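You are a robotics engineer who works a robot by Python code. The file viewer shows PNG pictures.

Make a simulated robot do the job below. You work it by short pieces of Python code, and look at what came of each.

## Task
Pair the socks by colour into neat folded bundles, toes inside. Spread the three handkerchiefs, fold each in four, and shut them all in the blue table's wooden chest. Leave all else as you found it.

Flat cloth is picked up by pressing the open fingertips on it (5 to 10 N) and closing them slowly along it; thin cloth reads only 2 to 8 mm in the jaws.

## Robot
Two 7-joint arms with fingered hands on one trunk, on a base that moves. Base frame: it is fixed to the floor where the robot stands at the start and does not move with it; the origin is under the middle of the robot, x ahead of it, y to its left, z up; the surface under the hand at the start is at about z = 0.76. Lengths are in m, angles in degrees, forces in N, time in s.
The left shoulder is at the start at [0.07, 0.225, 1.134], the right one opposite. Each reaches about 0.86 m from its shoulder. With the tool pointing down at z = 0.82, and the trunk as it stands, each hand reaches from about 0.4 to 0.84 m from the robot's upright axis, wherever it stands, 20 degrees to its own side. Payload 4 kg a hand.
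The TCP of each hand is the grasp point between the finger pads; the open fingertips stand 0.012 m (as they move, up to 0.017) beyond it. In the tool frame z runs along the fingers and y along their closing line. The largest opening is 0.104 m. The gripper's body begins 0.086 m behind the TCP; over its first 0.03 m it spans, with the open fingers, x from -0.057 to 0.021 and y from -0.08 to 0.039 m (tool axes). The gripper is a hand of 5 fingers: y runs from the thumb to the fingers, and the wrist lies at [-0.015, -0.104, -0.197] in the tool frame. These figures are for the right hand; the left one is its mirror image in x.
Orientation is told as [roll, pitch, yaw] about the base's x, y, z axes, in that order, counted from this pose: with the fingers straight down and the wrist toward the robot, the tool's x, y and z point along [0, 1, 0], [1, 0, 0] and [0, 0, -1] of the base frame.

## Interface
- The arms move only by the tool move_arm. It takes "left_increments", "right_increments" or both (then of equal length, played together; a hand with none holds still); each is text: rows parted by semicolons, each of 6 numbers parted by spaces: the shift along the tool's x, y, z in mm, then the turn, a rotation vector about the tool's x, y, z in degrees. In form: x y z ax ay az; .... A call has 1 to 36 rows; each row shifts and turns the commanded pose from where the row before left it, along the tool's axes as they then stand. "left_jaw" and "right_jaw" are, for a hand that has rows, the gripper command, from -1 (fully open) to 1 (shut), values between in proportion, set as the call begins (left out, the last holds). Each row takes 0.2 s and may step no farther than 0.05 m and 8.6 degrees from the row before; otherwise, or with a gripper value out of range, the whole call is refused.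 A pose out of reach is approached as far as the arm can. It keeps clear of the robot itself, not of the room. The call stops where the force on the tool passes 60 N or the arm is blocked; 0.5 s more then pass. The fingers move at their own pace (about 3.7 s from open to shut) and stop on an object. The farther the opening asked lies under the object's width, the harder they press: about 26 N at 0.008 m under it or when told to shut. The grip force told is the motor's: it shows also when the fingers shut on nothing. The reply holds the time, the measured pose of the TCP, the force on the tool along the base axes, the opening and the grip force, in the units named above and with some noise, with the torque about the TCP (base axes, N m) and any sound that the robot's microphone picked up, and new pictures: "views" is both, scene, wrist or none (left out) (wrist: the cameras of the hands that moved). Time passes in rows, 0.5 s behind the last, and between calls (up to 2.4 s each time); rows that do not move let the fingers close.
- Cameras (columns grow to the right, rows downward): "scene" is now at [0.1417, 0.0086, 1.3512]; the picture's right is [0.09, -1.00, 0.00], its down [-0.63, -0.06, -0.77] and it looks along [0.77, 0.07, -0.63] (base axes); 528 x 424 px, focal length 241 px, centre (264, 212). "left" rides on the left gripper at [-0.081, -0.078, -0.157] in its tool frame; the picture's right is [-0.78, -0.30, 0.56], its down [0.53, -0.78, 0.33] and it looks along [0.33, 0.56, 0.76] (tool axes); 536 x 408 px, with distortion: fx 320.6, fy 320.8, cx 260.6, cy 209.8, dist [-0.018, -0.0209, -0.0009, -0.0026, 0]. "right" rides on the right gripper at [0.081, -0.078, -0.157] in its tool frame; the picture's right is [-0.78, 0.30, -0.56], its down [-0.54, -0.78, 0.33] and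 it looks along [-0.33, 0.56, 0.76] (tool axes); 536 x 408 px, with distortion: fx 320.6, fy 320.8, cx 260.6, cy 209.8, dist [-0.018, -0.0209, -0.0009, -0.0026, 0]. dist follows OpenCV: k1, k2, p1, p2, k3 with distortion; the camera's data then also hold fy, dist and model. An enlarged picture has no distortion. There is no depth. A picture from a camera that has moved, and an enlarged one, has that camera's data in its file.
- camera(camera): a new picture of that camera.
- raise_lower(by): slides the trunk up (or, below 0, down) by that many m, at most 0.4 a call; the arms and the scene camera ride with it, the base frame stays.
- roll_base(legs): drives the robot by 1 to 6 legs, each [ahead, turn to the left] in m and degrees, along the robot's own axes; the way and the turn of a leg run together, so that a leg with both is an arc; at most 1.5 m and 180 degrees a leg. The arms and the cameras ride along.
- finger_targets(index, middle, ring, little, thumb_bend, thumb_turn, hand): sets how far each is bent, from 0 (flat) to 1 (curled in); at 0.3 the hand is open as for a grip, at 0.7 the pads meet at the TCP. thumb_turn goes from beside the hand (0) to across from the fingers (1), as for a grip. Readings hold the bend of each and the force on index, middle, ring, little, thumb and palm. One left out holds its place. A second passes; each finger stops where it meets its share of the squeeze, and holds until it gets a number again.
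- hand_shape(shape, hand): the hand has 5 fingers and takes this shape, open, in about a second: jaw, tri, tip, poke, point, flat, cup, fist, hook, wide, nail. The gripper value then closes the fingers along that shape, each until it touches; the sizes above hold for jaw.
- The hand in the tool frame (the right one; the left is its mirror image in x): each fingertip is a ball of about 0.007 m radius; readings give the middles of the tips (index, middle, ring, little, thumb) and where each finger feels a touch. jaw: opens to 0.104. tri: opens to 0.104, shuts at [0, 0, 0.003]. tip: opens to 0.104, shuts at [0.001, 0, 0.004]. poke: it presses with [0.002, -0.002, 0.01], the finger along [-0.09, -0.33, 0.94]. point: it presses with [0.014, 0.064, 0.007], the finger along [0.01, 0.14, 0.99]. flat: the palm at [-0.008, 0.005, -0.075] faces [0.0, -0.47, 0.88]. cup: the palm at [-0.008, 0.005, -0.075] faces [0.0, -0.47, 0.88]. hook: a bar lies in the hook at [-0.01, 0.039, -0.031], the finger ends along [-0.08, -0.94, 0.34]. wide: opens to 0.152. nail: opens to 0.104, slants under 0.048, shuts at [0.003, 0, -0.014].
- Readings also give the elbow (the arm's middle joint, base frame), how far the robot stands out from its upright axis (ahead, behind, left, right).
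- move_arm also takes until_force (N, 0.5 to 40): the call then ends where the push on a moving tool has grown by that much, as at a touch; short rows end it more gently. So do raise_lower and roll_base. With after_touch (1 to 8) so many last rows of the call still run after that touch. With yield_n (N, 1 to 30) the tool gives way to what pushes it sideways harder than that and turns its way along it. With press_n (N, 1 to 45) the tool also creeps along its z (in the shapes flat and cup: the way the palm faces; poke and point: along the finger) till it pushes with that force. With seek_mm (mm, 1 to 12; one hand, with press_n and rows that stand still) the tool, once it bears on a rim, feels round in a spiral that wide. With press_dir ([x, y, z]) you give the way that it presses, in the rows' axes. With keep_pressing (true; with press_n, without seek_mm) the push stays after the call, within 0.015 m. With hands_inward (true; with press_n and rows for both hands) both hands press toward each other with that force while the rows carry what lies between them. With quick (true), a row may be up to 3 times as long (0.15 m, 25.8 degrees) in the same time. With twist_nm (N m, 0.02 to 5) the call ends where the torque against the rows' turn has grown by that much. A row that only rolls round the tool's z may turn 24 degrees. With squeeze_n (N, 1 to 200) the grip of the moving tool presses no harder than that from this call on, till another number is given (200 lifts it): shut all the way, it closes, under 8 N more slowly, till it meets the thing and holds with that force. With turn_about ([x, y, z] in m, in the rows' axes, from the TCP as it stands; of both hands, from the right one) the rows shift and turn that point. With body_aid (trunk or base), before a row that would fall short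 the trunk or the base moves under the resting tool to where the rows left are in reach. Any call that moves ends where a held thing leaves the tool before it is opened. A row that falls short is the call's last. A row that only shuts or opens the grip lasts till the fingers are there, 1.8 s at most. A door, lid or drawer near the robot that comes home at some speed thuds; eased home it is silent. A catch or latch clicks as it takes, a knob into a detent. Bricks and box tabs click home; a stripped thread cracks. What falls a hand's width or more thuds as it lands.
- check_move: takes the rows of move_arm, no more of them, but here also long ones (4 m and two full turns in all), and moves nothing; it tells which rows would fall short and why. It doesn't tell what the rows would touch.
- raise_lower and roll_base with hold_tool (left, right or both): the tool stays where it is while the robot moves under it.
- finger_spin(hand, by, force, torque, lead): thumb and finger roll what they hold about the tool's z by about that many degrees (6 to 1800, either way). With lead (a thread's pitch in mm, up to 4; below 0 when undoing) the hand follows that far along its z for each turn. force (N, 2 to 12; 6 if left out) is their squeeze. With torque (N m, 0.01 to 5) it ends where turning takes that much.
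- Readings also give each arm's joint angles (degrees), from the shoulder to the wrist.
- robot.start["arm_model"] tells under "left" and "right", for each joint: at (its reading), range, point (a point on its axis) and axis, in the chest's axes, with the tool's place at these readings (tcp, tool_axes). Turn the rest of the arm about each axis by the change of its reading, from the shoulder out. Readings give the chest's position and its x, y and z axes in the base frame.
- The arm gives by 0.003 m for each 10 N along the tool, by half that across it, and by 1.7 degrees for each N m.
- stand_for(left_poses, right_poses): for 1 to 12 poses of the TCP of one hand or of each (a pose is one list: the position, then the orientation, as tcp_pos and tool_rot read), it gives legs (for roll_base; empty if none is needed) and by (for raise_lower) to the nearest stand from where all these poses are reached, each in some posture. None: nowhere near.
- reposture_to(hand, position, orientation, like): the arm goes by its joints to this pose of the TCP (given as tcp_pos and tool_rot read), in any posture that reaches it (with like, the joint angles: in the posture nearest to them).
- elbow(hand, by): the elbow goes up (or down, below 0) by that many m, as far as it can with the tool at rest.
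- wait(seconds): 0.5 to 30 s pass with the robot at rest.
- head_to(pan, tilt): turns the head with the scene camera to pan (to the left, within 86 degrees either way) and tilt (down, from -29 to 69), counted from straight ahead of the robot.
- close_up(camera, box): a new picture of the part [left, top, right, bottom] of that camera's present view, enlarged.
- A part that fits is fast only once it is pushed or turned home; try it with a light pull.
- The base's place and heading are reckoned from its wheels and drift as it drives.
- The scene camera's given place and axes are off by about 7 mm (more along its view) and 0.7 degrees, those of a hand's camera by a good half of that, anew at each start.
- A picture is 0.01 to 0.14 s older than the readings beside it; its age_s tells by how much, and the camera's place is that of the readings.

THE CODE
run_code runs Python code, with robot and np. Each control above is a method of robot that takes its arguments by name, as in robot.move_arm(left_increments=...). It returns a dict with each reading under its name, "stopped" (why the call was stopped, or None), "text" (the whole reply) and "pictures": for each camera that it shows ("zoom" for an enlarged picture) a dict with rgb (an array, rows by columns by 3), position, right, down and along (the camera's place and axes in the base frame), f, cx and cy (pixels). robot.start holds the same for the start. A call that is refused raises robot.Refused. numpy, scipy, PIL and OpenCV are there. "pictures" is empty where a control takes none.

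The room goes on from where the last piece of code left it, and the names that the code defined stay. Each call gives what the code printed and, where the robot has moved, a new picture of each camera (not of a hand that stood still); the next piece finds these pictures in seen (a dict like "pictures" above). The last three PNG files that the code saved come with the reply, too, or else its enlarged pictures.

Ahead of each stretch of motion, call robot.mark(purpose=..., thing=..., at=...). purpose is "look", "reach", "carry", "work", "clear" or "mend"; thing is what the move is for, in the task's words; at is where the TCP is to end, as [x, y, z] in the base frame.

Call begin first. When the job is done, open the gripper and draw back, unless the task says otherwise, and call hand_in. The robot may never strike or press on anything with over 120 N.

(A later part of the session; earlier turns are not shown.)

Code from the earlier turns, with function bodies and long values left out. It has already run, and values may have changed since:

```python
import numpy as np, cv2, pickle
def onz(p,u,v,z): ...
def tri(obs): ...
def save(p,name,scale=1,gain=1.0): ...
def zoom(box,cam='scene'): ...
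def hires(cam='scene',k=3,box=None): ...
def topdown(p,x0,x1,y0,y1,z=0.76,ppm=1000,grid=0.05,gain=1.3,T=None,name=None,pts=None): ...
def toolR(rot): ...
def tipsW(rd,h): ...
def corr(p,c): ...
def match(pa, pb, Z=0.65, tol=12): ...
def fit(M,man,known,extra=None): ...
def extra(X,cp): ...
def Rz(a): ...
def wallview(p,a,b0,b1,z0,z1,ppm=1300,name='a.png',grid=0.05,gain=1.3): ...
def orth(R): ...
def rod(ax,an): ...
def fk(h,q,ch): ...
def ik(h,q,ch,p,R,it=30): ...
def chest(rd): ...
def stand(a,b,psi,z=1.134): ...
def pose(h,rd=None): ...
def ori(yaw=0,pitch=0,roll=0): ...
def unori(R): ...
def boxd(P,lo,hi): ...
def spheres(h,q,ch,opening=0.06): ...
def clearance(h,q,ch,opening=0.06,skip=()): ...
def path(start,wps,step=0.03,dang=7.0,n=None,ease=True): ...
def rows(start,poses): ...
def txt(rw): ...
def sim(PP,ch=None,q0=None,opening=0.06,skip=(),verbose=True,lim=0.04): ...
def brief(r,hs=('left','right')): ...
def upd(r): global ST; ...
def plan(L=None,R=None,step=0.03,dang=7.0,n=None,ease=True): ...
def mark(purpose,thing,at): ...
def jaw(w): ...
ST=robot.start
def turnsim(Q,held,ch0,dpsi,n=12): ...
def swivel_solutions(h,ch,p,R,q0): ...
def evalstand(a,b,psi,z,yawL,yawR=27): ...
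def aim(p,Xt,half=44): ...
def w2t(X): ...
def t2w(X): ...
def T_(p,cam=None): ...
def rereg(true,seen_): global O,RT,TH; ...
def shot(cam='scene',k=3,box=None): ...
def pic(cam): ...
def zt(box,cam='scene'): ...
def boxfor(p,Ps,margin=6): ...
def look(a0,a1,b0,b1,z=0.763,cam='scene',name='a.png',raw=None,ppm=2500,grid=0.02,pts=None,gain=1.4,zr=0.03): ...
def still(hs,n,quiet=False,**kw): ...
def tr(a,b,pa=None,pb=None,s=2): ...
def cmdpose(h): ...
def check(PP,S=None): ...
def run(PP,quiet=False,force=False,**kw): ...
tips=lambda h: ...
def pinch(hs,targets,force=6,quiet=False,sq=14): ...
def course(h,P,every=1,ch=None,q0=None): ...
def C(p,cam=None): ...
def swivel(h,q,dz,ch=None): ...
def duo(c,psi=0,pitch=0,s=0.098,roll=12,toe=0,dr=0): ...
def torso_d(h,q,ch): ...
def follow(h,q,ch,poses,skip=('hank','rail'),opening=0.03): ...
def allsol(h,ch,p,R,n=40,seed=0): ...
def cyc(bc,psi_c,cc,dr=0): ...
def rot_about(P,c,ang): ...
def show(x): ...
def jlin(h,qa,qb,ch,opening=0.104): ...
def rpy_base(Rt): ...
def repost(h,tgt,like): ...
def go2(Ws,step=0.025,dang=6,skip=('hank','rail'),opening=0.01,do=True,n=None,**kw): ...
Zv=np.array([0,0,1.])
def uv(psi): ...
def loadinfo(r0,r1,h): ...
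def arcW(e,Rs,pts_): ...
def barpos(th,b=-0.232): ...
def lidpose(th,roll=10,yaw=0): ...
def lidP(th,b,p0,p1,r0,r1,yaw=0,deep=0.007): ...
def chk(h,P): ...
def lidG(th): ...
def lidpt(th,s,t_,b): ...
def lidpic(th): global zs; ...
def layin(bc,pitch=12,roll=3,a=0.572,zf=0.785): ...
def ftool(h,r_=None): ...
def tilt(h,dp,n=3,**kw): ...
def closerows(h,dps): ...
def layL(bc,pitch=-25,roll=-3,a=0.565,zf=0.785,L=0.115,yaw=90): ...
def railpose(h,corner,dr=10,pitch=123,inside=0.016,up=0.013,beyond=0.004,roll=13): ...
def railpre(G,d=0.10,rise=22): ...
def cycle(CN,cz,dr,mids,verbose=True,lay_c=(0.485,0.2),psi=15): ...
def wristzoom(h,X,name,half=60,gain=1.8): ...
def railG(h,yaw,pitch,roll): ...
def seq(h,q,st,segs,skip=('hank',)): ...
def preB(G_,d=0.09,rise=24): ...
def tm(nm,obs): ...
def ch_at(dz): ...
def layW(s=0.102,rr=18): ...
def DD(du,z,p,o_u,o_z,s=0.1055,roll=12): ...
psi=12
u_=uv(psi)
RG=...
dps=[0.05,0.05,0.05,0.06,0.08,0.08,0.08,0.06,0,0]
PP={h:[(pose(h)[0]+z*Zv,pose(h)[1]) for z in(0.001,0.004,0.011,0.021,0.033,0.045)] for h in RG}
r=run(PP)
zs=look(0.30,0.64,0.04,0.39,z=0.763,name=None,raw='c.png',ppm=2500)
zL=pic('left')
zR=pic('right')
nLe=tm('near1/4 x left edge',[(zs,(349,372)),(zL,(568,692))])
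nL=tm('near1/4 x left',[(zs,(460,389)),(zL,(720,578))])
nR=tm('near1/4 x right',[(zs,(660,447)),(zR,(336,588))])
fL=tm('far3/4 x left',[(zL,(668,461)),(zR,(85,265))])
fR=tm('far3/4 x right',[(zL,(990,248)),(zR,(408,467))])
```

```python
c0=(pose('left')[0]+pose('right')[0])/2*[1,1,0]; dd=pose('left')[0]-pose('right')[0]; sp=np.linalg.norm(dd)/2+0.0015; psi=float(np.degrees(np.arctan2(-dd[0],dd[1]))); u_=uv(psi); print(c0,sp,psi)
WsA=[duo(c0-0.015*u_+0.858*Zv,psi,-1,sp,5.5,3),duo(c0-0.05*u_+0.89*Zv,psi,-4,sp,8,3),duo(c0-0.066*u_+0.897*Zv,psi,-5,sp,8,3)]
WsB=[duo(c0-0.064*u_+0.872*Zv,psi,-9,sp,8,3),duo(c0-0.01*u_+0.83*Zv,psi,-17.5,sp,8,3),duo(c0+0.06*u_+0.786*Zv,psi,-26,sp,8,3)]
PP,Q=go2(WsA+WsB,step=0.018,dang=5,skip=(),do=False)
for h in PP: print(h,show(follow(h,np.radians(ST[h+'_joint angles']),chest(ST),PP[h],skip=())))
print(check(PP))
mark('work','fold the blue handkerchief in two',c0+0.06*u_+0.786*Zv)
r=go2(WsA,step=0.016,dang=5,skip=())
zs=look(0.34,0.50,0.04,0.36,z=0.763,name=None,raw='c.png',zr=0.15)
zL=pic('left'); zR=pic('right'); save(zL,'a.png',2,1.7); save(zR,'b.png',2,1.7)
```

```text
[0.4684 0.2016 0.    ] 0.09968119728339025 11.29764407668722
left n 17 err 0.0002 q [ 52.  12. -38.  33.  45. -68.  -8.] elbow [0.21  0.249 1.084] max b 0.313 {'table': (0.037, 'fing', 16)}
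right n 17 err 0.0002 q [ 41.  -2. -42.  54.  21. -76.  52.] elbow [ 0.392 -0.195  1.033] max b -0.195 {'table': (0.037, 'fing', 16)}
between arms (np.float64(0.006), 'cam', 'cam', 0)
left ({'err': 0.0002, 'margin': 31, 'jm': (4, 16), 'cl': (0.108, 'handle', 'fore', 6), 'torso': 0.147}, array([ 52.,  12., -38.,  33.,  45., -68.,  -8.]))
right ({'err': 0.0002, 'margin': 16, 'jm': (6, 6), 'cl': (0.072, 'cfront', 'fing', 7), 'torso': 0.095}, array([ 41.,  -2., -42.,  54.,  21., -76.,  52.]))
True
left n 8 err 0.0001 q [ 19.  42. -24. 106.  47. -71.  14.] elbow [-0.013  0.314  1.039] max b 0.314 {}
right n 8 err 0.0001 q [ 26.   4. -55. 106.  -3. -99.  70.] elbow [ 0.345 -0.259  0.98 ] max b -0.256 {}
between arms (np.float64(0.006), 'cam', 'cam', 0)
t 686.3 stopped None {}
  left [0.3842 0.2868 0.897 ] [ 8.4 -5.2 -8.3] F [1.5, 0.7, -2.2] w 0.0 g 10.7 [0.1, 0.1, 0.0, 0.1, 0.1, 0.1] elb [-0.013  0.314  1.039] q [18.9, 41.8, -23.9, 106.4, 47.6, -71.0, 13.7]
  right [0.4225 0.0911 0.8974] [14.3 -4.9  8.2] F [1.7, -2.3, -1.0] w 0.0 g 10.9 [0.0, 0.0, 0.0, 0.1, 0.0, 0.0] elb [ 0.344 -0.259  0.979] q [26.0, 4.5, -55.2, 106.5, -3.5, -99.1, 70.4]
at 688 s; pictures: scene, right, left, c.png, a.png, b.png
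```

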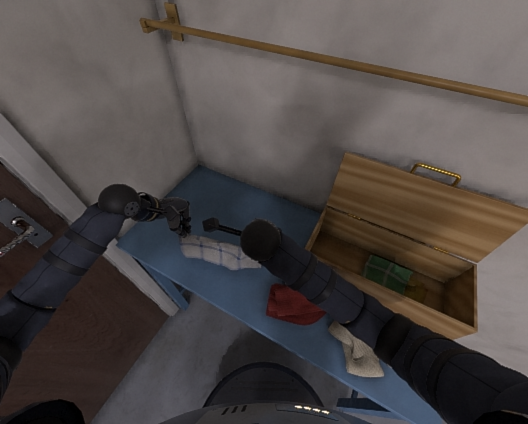

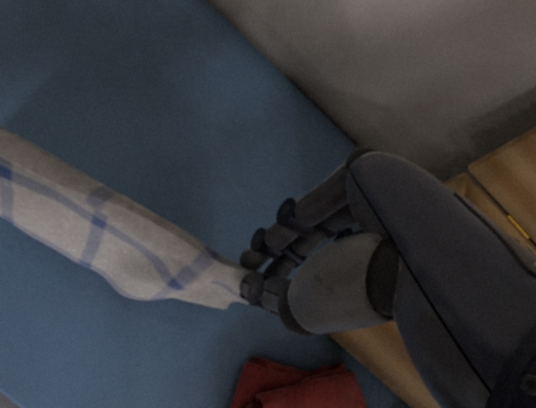

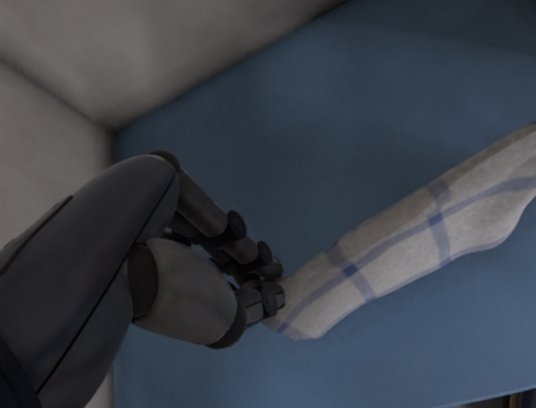

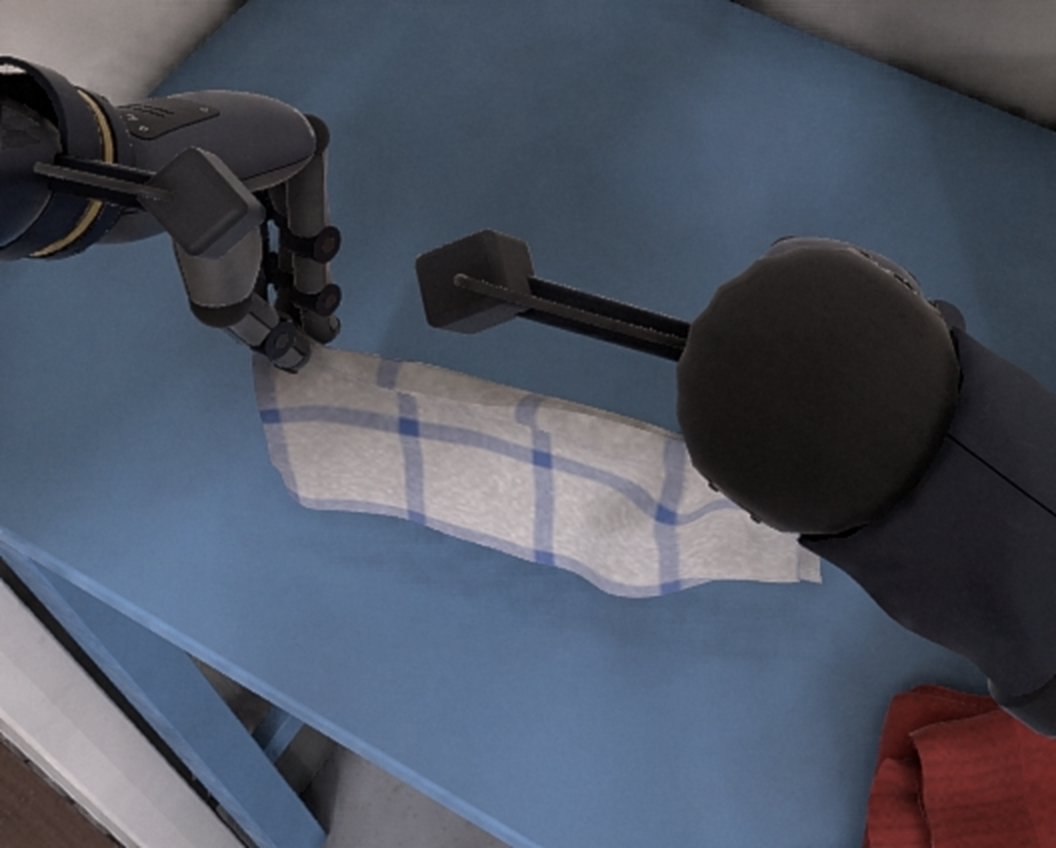

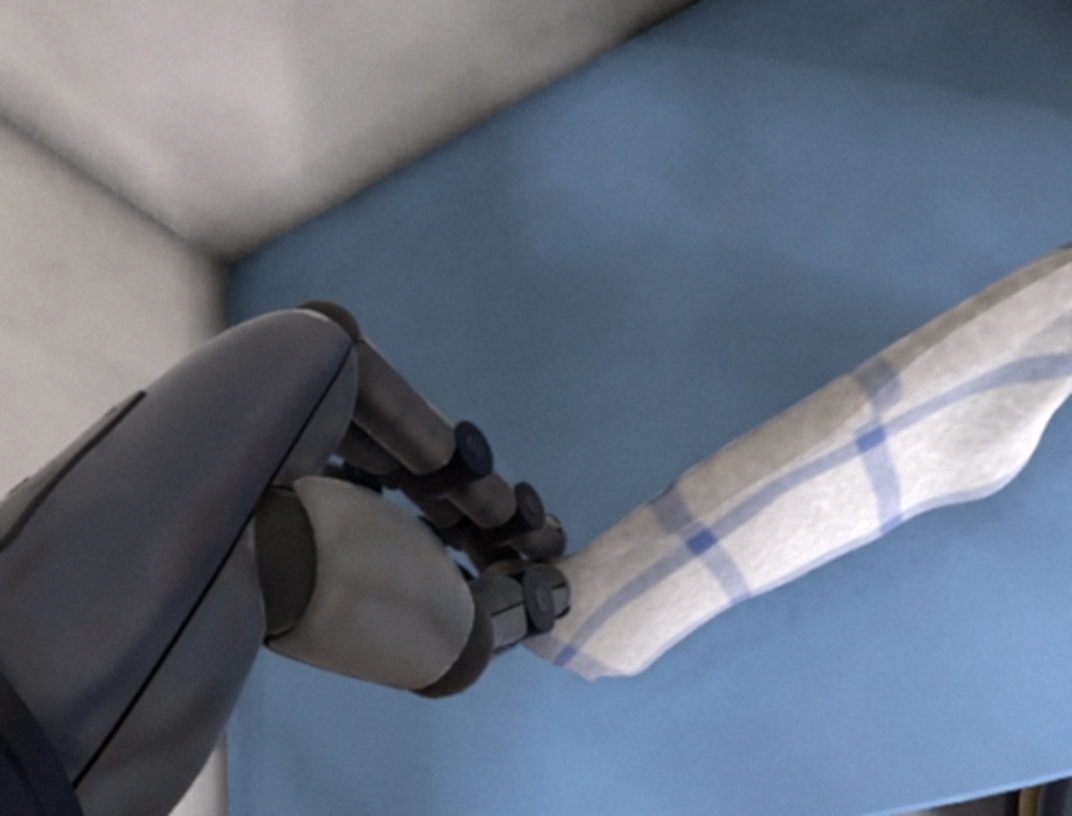

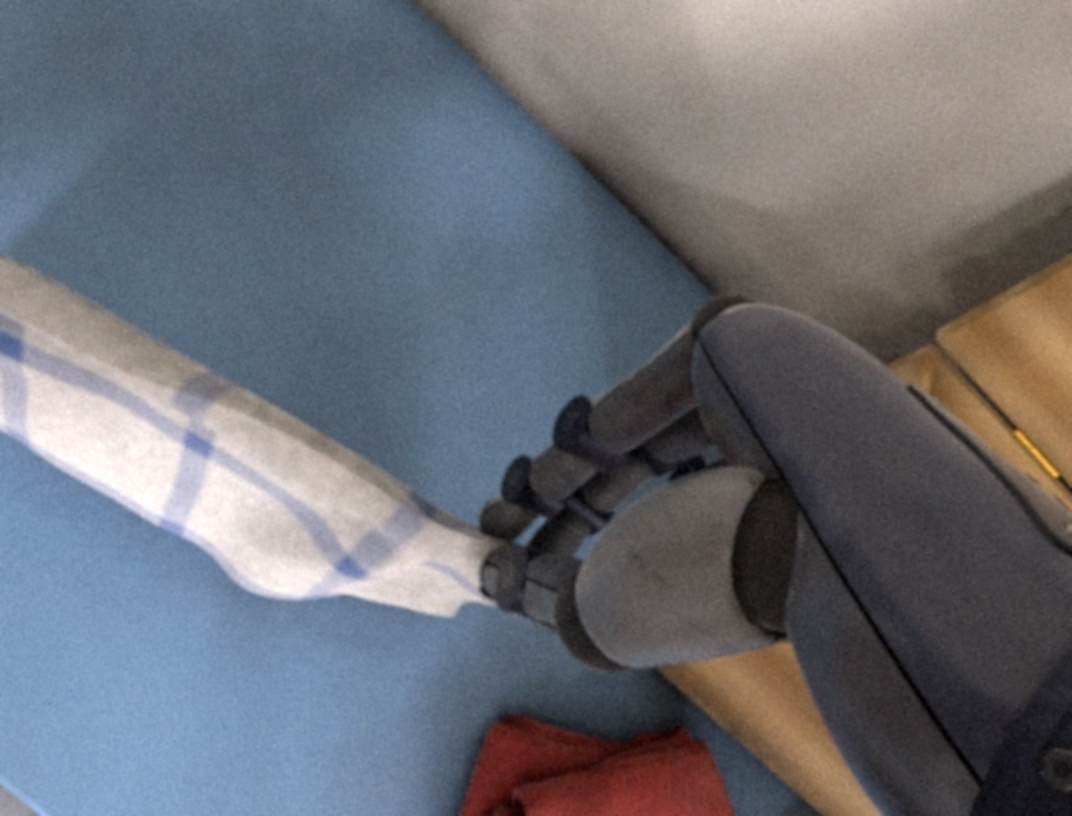

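```python
tm('hem mid',[(zs,(544,562)),(zL,(891,530)),(zR,(172,531))])
tm('hem left col',[(zs,(418,524)),(zL,(740,599)),(zR,(14,436))])
tm('near1/4 mid',[(zs,(541,458)),(zL,(871,439)),(zR,(198,444))])
tm('right curl',[(zs,(798,581)),(zR,(452,616))])
tm('left curl',[(zs,(303,507)),(zL,(595,680))])
print(onz(zs,822/2,582/2,0.775),onz(zs,822/2,582/2,0.765))
zs2=look(0.38,0.46,0.05,0.16,z=0.763,name=None,raw='c.png',zr=0.06)
zs3=look(0.34,0.42,0.24,0.33,z=0.763,name=None,raw='a.png',zr=0.08)
```

```text
hem mid [0.3734 0.1795 0.7937] [0.0006 0.0005 0.001 ]
hem left col [0.3638 0.2428 0.7903] [0.0014 0.0011 0.0017]
near1/4 mid [0.3912 0.183  0.8566] [0.0006 0.0004 0.0007]
right curl [0.4139 0.0741 0.8085] [0.0007 0.0007]
left curl [0.3549 0.3216 0.7438] [0.0046 0.0046]
[0.4312 0.0726 0.775 ] [0.4353 0.0748 0.765 ]
at 688 s; pictures: c.png, a.png
```

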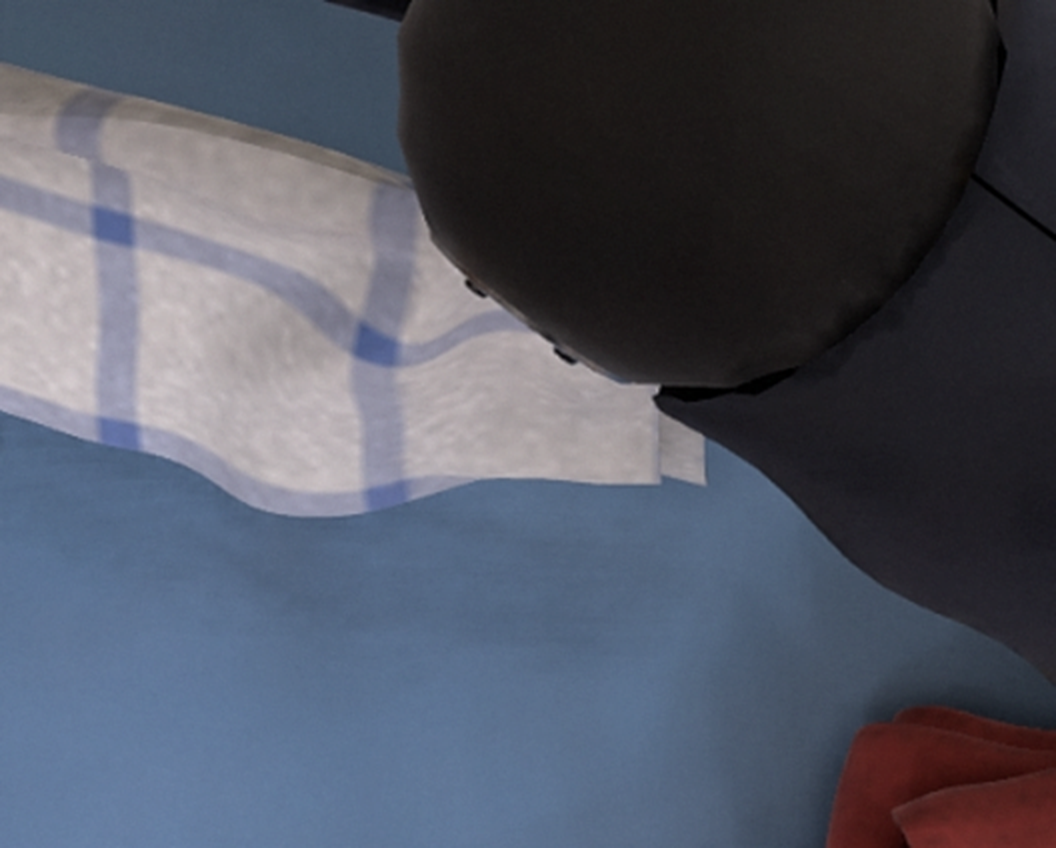

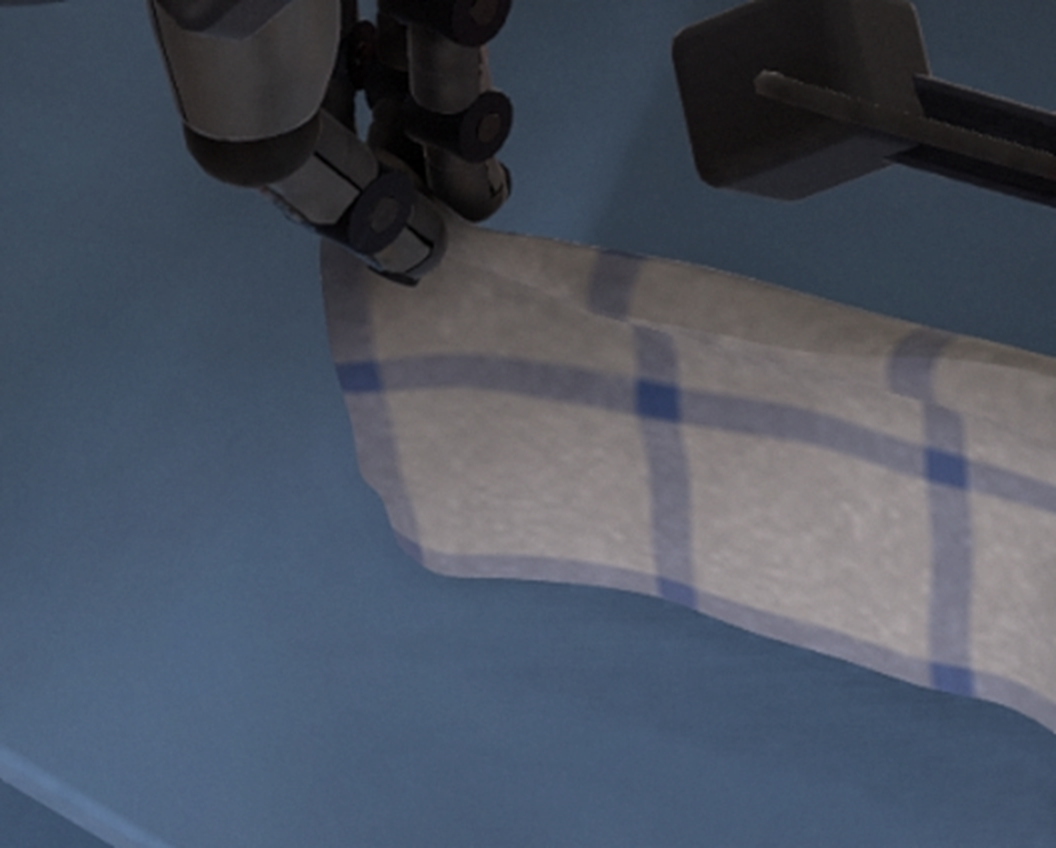

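```python
WsB=[duo(c0-0.063*u_+0.882*Zv,psi,-8,sp,8,3),duo(c0-0.042*u_+0.866*Zv,psi,-11,sp,8,3),duo(c0+0.003*u_+0.83*Zv,psi,-18,sp,8,3),duo(c0+0.062*u_+0.786*Zv,psi,-26,sp,8,3)]
r=go2(WsB,step=0.014,dang=4,skip=())
zs=look(0.36,0.60,0.04,0.37,z=0.764,name='a.png',raw='c.png',ppm=3000)
```

```text
left n 14 err 0.0002 q [ 53.  11. -38.  32.  45. -68.  -8.] elbow [0.213 0.248 1.086] max b 0.313 {'table': (0.037, 'fing', 13)}
right n 14 err 0.0002 q [ 41.  -2. -41.  54.  20. -76.  51.] elbow [ 0.393 -0.194  1.032] max b -0.194 {'table': (0.037, 'fing', 13)}
between arms (np.float64(0.024), 'cam', 'cam', 13)
t 691.2 stopped None {}
  left [0.5104 0.3117 0.7864] [  8.3 -25.9  -7.7] F [1.4, 1.0, -1.1] w 0.0 g 10.9 [0.0, 0.0, 0.0, 0.0, 0.0, 0.0] elb [0.213 0.247 1.087] q [52.8, 11.0, -37.5, 31.9, 44.7, -68.0, -8.2]
  right [0.5487 0.1158 0.7861] [ 14.2 -25.9   8.1] F [-0.4, -0.9, 0.9] w 0.0 g 10.9 [0.0, 0.0, 0.0, 0.1, 0.0, 0.0] elb [ 0.398 -0.197  1.036] q [41.9, -1.3, -44.0, 54.0, 22.7, -75.3, 52.9]
at 691 s; pictures: scene, right, left, a.png, c.png
```

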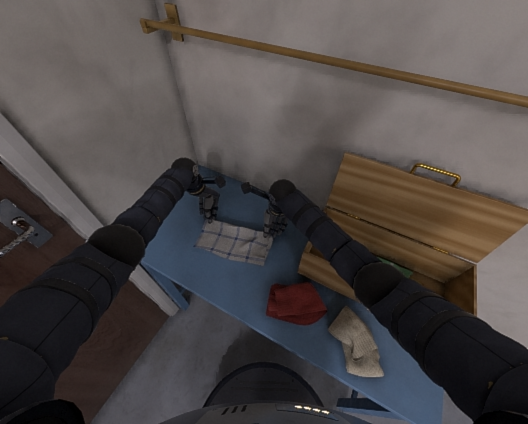

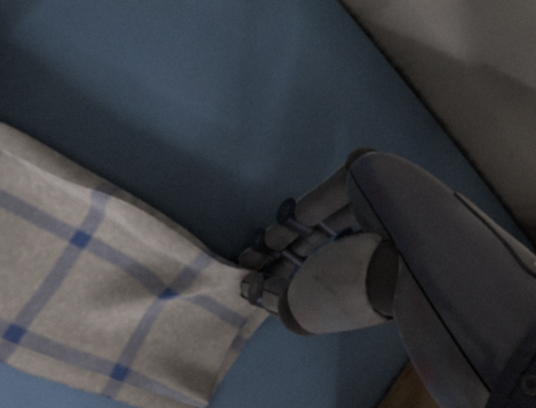

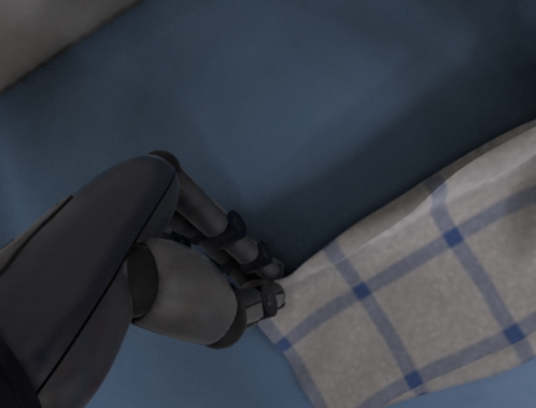

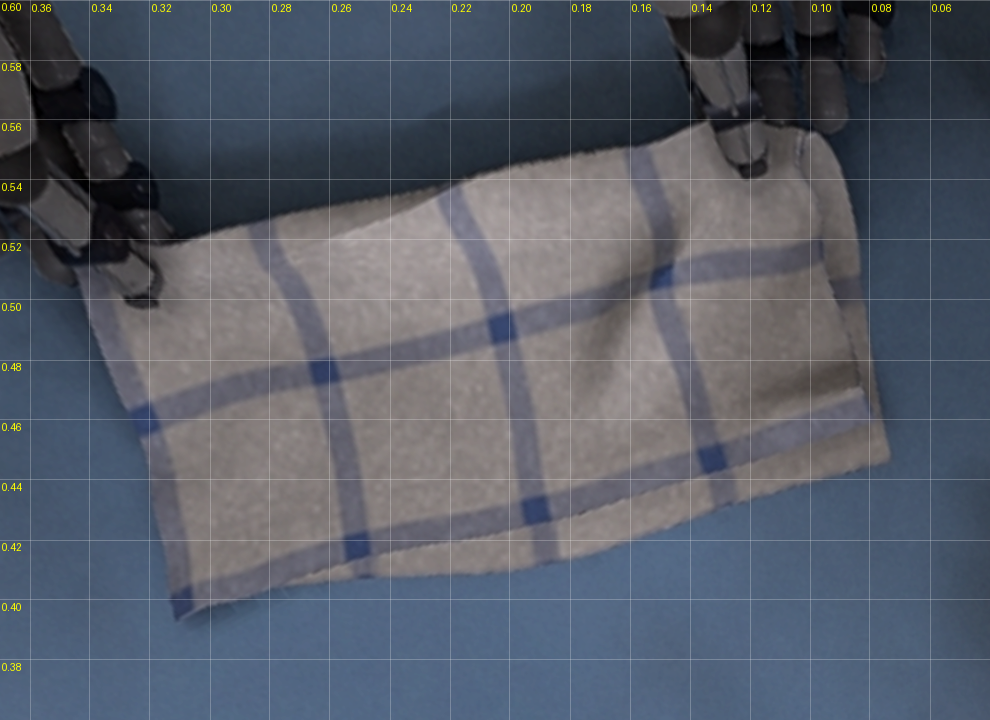

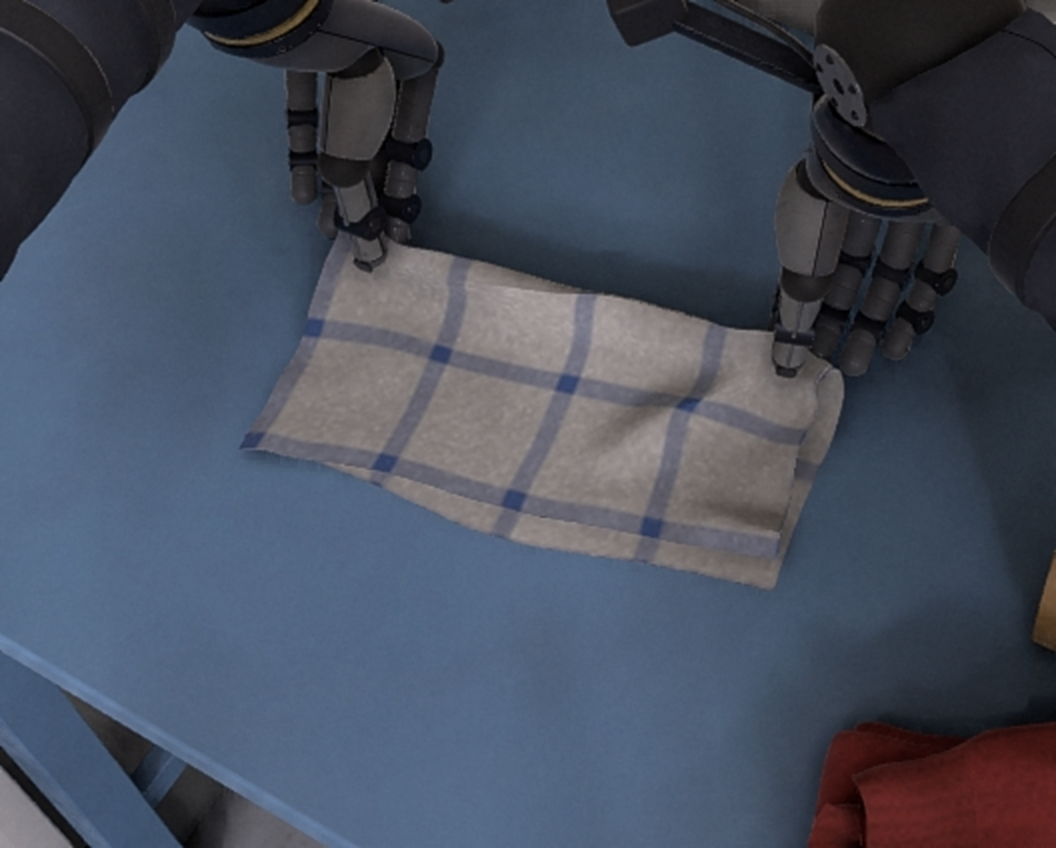

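```python
PP={}
for h in('left','right'):
    p_,R_=cmdpose(h)
    PP[h]=[(p_+d*u_+z*Zv,R_) for d,z in[(0,0),(0,0.001),(0.001,0.002),(0.003,0.006),(0.007,0.014),(0.011,0.026),(0.012,0.04)]]
mark('clear','blue handkerchief, folded in two',c0+0.074*u_+0.826*Zv)
r=run(PP,left_jaw=jaw(0.024),right_jaw=jaw(0.024))
zs=look(0.36,0.60,0.04,0.37,z=0.764,name='a.png',raw='c.png',ppm=3000)
zR=pic('right'); save(zR,'b.png',2,1.7)
```

```text
t 694.0 stopped None {}
  left [0.5214 0.3143 0.8261] [  8.4 -25.8  -7.6] F [0.6, 0.5, -2.6] w 0.0243 g 0.1 [0.1, 0.0, 0.0, 0.0, 0.0, 0.1] elb [0.215 0.255 1.097] q [54.7, 12.0, -37.2, 36.4, 44.4, -73.3, -5.7]
  right [0.5603 0.1182 0.826 ] [ 14.2 -25.8   8.1] F [0.9, -0.1, -2.2] w 0.0251 g 0.1 [0.1, 0.1, 0.0, 0.0, 0.1, 0.0] elb [ 0.408 -0.197  1.046] q [44.3, -0.6, -42.5, 57.6, 23.6, -80.8, 52.6]
at 694 s; pictures: scene, right, left, a.png, c.png, b.png
```

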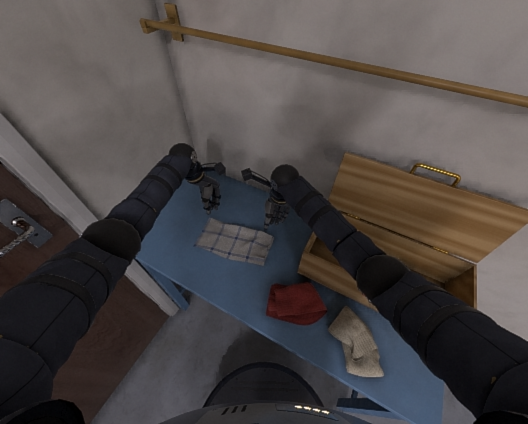

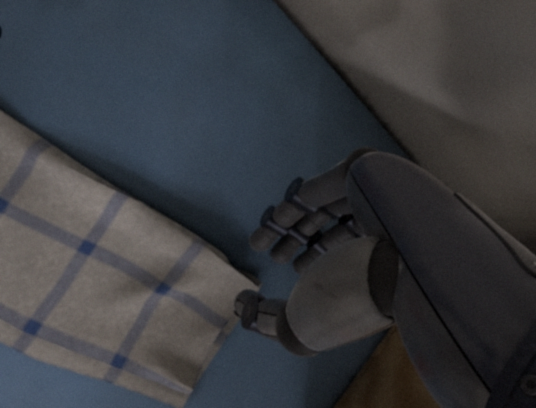

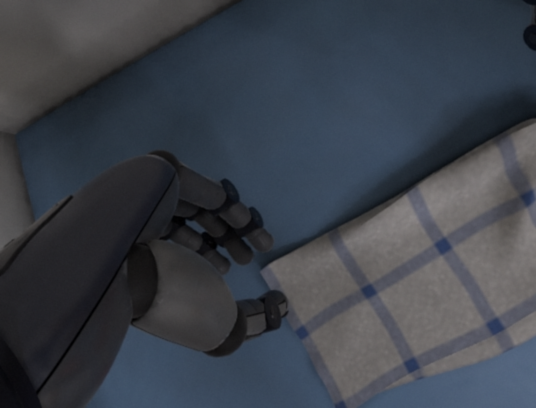

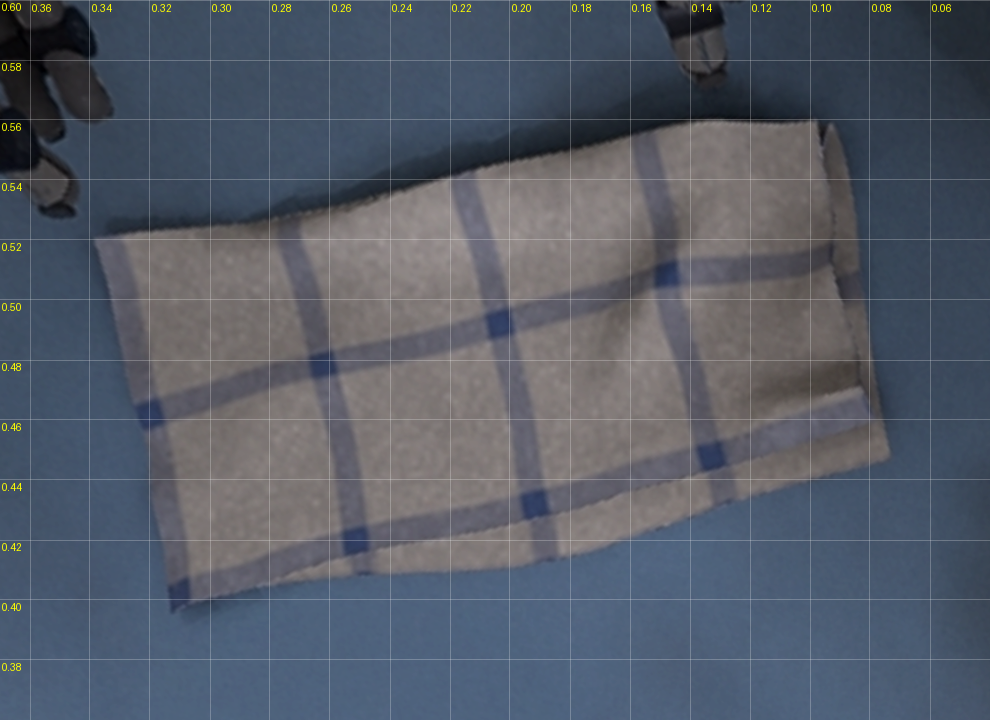

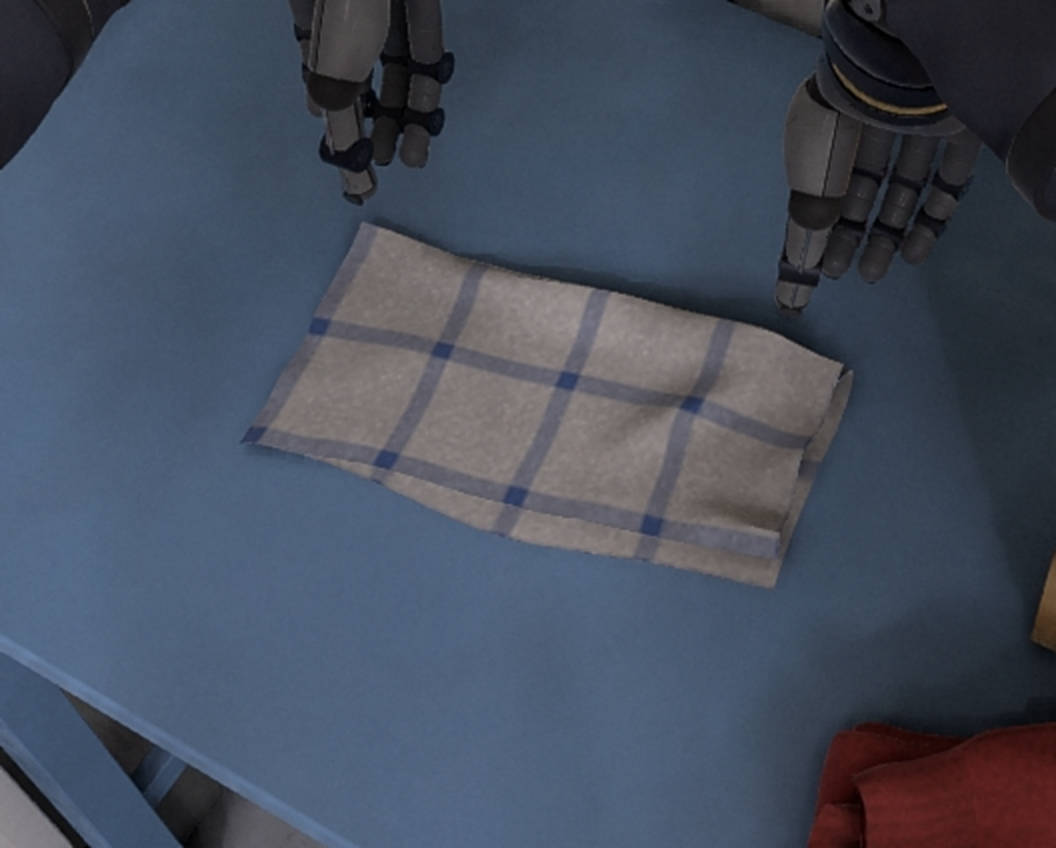

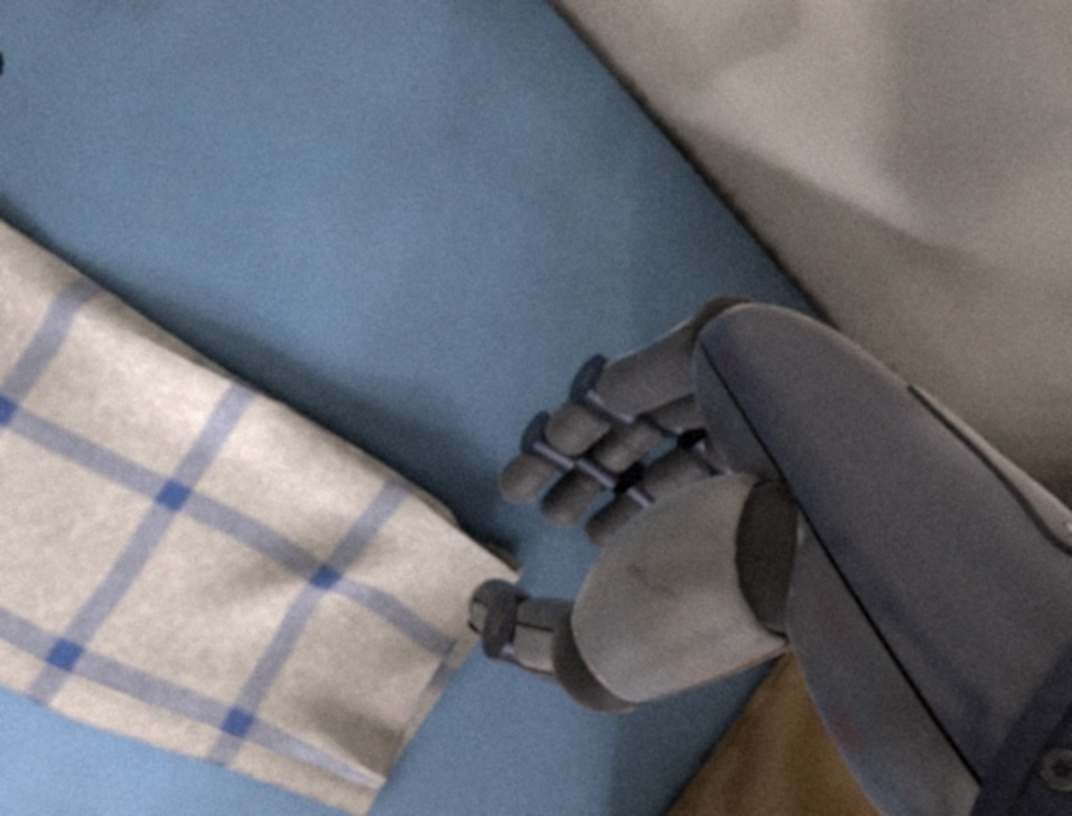

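```python
nn_=uv(102)
GP=np.array([0.4835,0.2055,0.7755])+0.004*nn_; GR=ori(102,0.3,0)
WR=[(np.array([0.535,0.15,0.85]),ori(50,-11,4)),(np.array([0.497,0.195,0.83]),ori(88,-2,0)),(GP+[0,0,0.025],GR),(GP+[0,0,0.002],GR)]
WL=[(np.array([0.50,0.345,0.875]),ori(4,-12,-6)),(np.array([0.45,0.365,0.915]),ori(0,8,-5))]
PP=plan(L=WL,R=WR,step=0.02,dang=6); sim(PP,opening=0.054)
for h in PP: print(h,show(follow(h,np.radians(ST[h+'_joint angles']),chest(ST),PP[h],skip=(),opening=0.054)))
print(check(PP))
```

```text
left n 18 err 0.0002 q [ 26.  39. -20.  88.  59. -59. -14.] elbow [0.023 0.319 1.045] max b 0.319 {}
right n 18 err 0.0001 q [ 46.  -6. -57.  42.  62. -49. -47.] elbow [ 0.395 -0.164  1.054] max b -0.164 {'table': (0.035, 'thumb', 17)}
between arms (np.float64(0.024), 'cam', 'cam', 0)
left ({'err': 0.0002, 'margin': 36, 'jm': (2, 0), 'cl': (0.064, 'handle', 'fore', 17), 'torso': 0.152}, array([ 26.,  39., -20.,  88.,  59., -59., -14.]))
right ({'err': 0.0001, 'margin': 17, 'jm': (2, 17), 'cl': (0.077, 'cfront', 'fore', 17), 'torso': 0.099}, array([ 46.,  -6., -57.,  42.,  62., -49., -47.]))
True
at 694 s; pictures: scene
```

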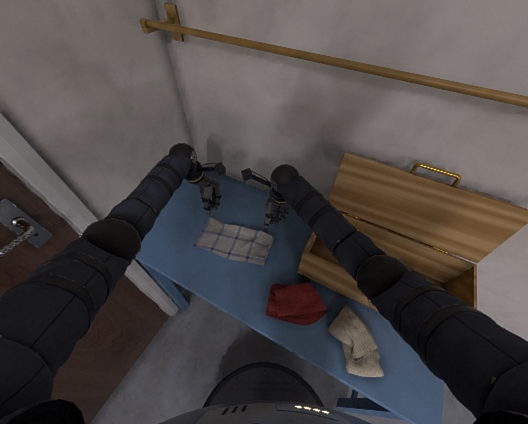

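```python
mark('reach','blue handkerchief, at its centre line',GP)
r=run(PP,right_jaw=jaw(0.054),quiet=True); ftool('right')
zr_=pic('right'); T=tips('right')
topdown(zr_,0.40,0.57,0.10,0.32,z=0.764,name='a.png',ppm=4000,grid=0.02,pts=T+[pose('right')[0]],gain=1.6)
zs=look(0.38,0.58,0.05,0.36,z=0.764,name='b.png',ppm=3000,pts=T+[pose('right')[0]])
```

```text
right [0.4815 0.2097 0.7774] [101.9  -0.2   0.4] Ft [ 0.4 -2.4 -0.9] Mt [-0.21 -0.3   0.05] tip z [ 3.3  3.   6.1 19.1  4.8]
at 698 s; pictures: scene, right, left, a.png, b.png
```

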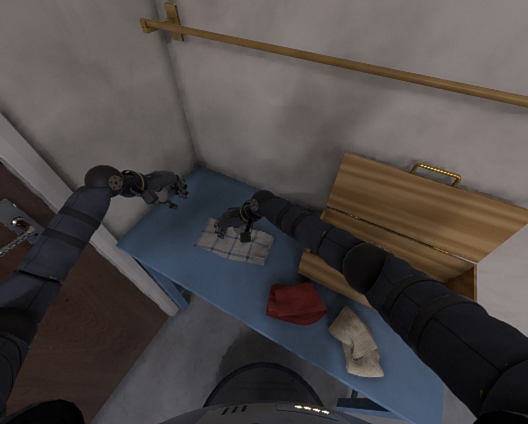

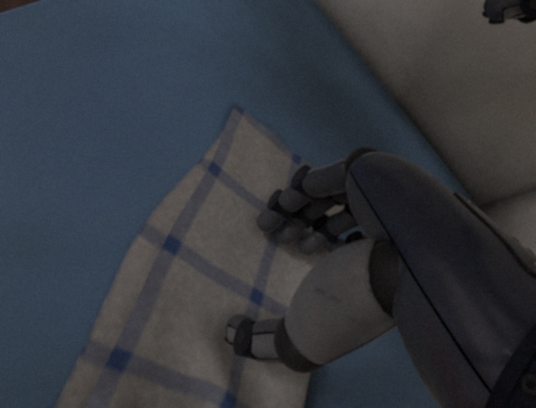

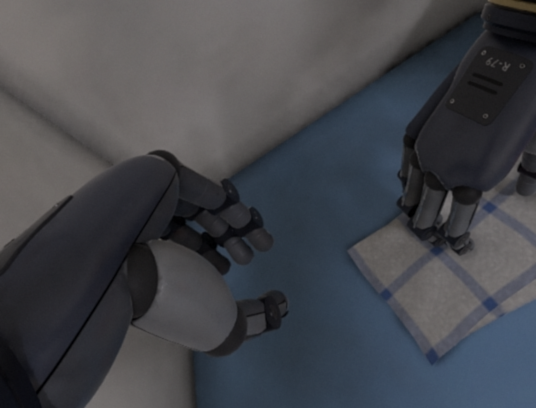

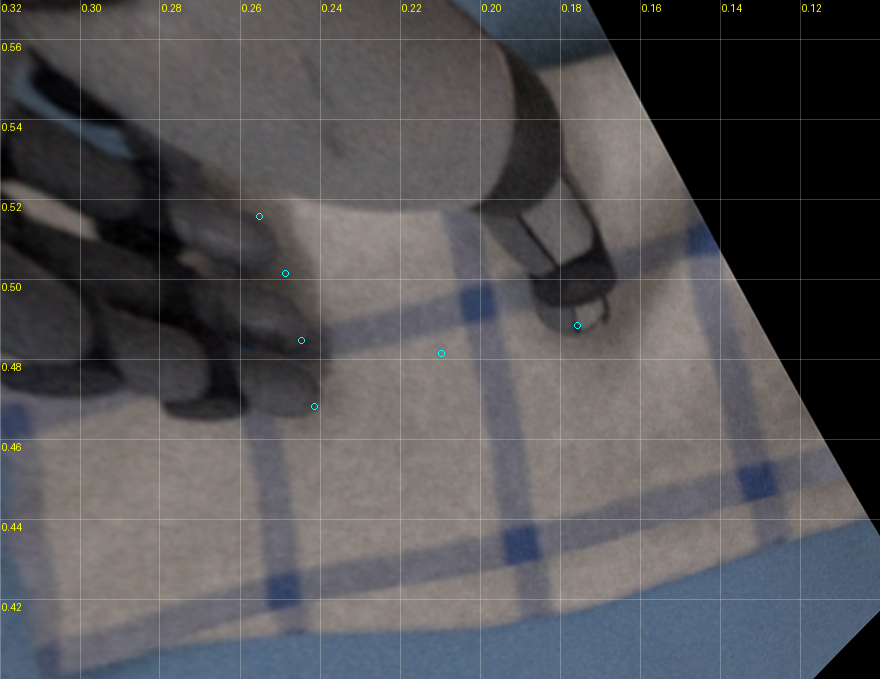

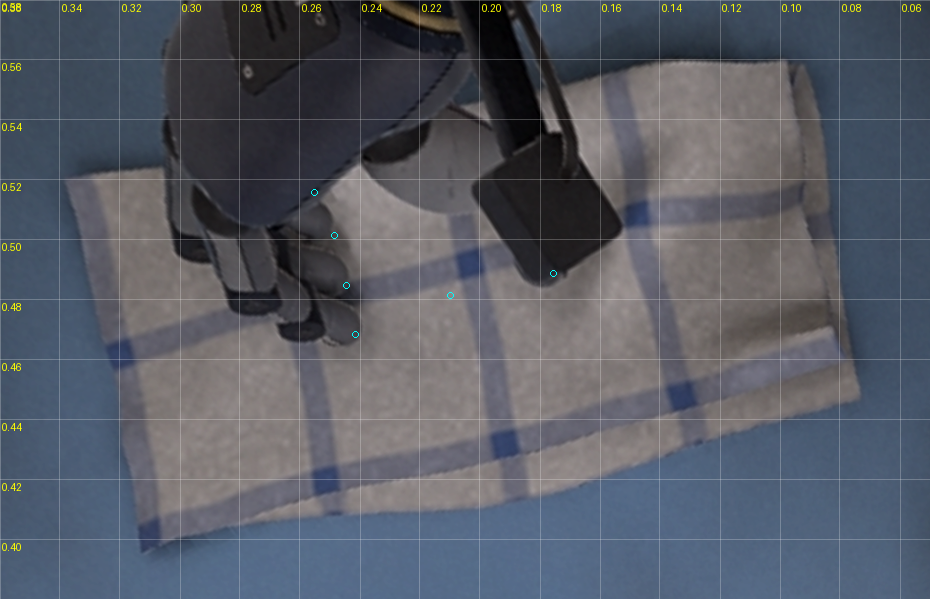

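```python
mark('work','fold the blue handkerchief in four',[0.4825,0.207,0.771])
run({'right':[(np.array([0.4828,0.2070,0.7740]),ori(102,0.5,0))]},quiet=True); ftool('right')
r=still('right',5,press_n=10,quiet=True); ftool('right')
```

```text
right [0.483  0.2063 0.7731] [102.4   0.8  -0.3] Ft [ 1.7 -1.2 -1.5] Mt [ 0.04 -0.36  0.1 ] tip z [-0.5 -0.6  2.7 15.9 -0.1]
right [0.4819 0.2081 0.7713] [102.4   0.4  -0.3] Ft [  1.8  -4.5 -12.2] Mt [ 0.15 -0.36  0.17] tip z [-2.7 -2.6  0.5 13.7 -1.9]
at 701 s; pictures: scene, right
```

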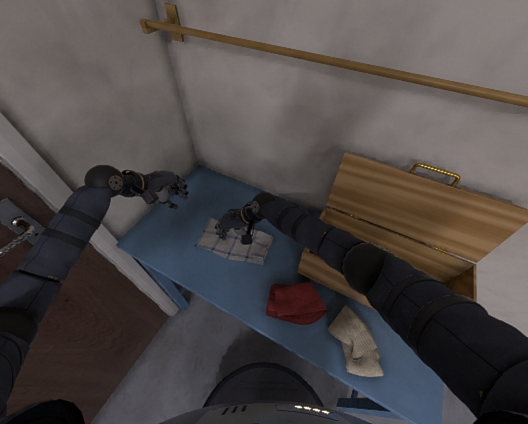

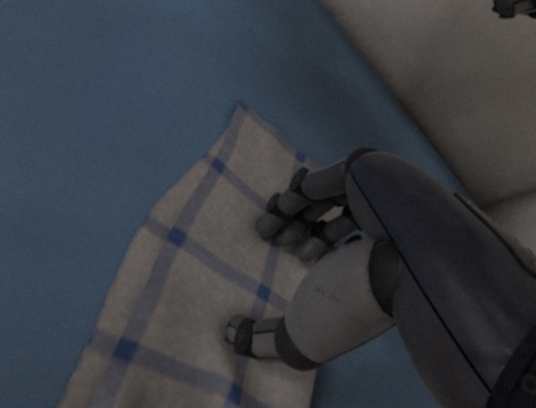

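```python
r=upd(robot.move_arm(right_increments=closerows('right',[-0.1,-0.05,0.03,0.05,0.08,0.1,0.1,0.1,0.1,0,0]),press_n=10,right_jaw=1,squeeze_n=14)); brief(r,['right']); ftool('right')
print(ST['right_fingertips'])
zs=look(0.38,0.58,0.05,0.36,z=0.764,name='a.png',raw='b.png',ppm=3000)
zl=zt([150,160,350,360],'right'); save(zl,'c.png',2,1.9)
```

```text
t 703.4 stopped None {'left_mean force': [0.12, 0.74, 0.73], 'right_mean force': [-0.32, -0.98, 10.31]}
  right [0.4815 0.2096 0.7704] [102.4   2.   -0.3] F [0.7, 0.5, 9.5] w 0.0084 g 14.3 [0.0, 0.0, 0.0, 0.1, 0.0, 0.0] elb [ 0.407 -0.168  1.062] q [49.0, -4.4, -67.0, 40.7, 73.5, -43.5, -48.1]
right [0.4815 0.2096 0.7704] [102.4   2.   -0.3] Ft [-0.9  0.4 -9.5] Mt [-0.24 -0.11 -0.07] tip z [-2.  -2.2  0.1 13.4  0.6]
[[0.0057, 0.009, 0.0027], [-0.0101, 0.0093, 0.003], [-0.0288, 0.0061, 0.0007], [-0.0431, 0.0075, -0.0125], [0.0008, -0.0054, -0.0004]]
at 704 s; pictures: scene, right, a.png, b.png, c.png
```

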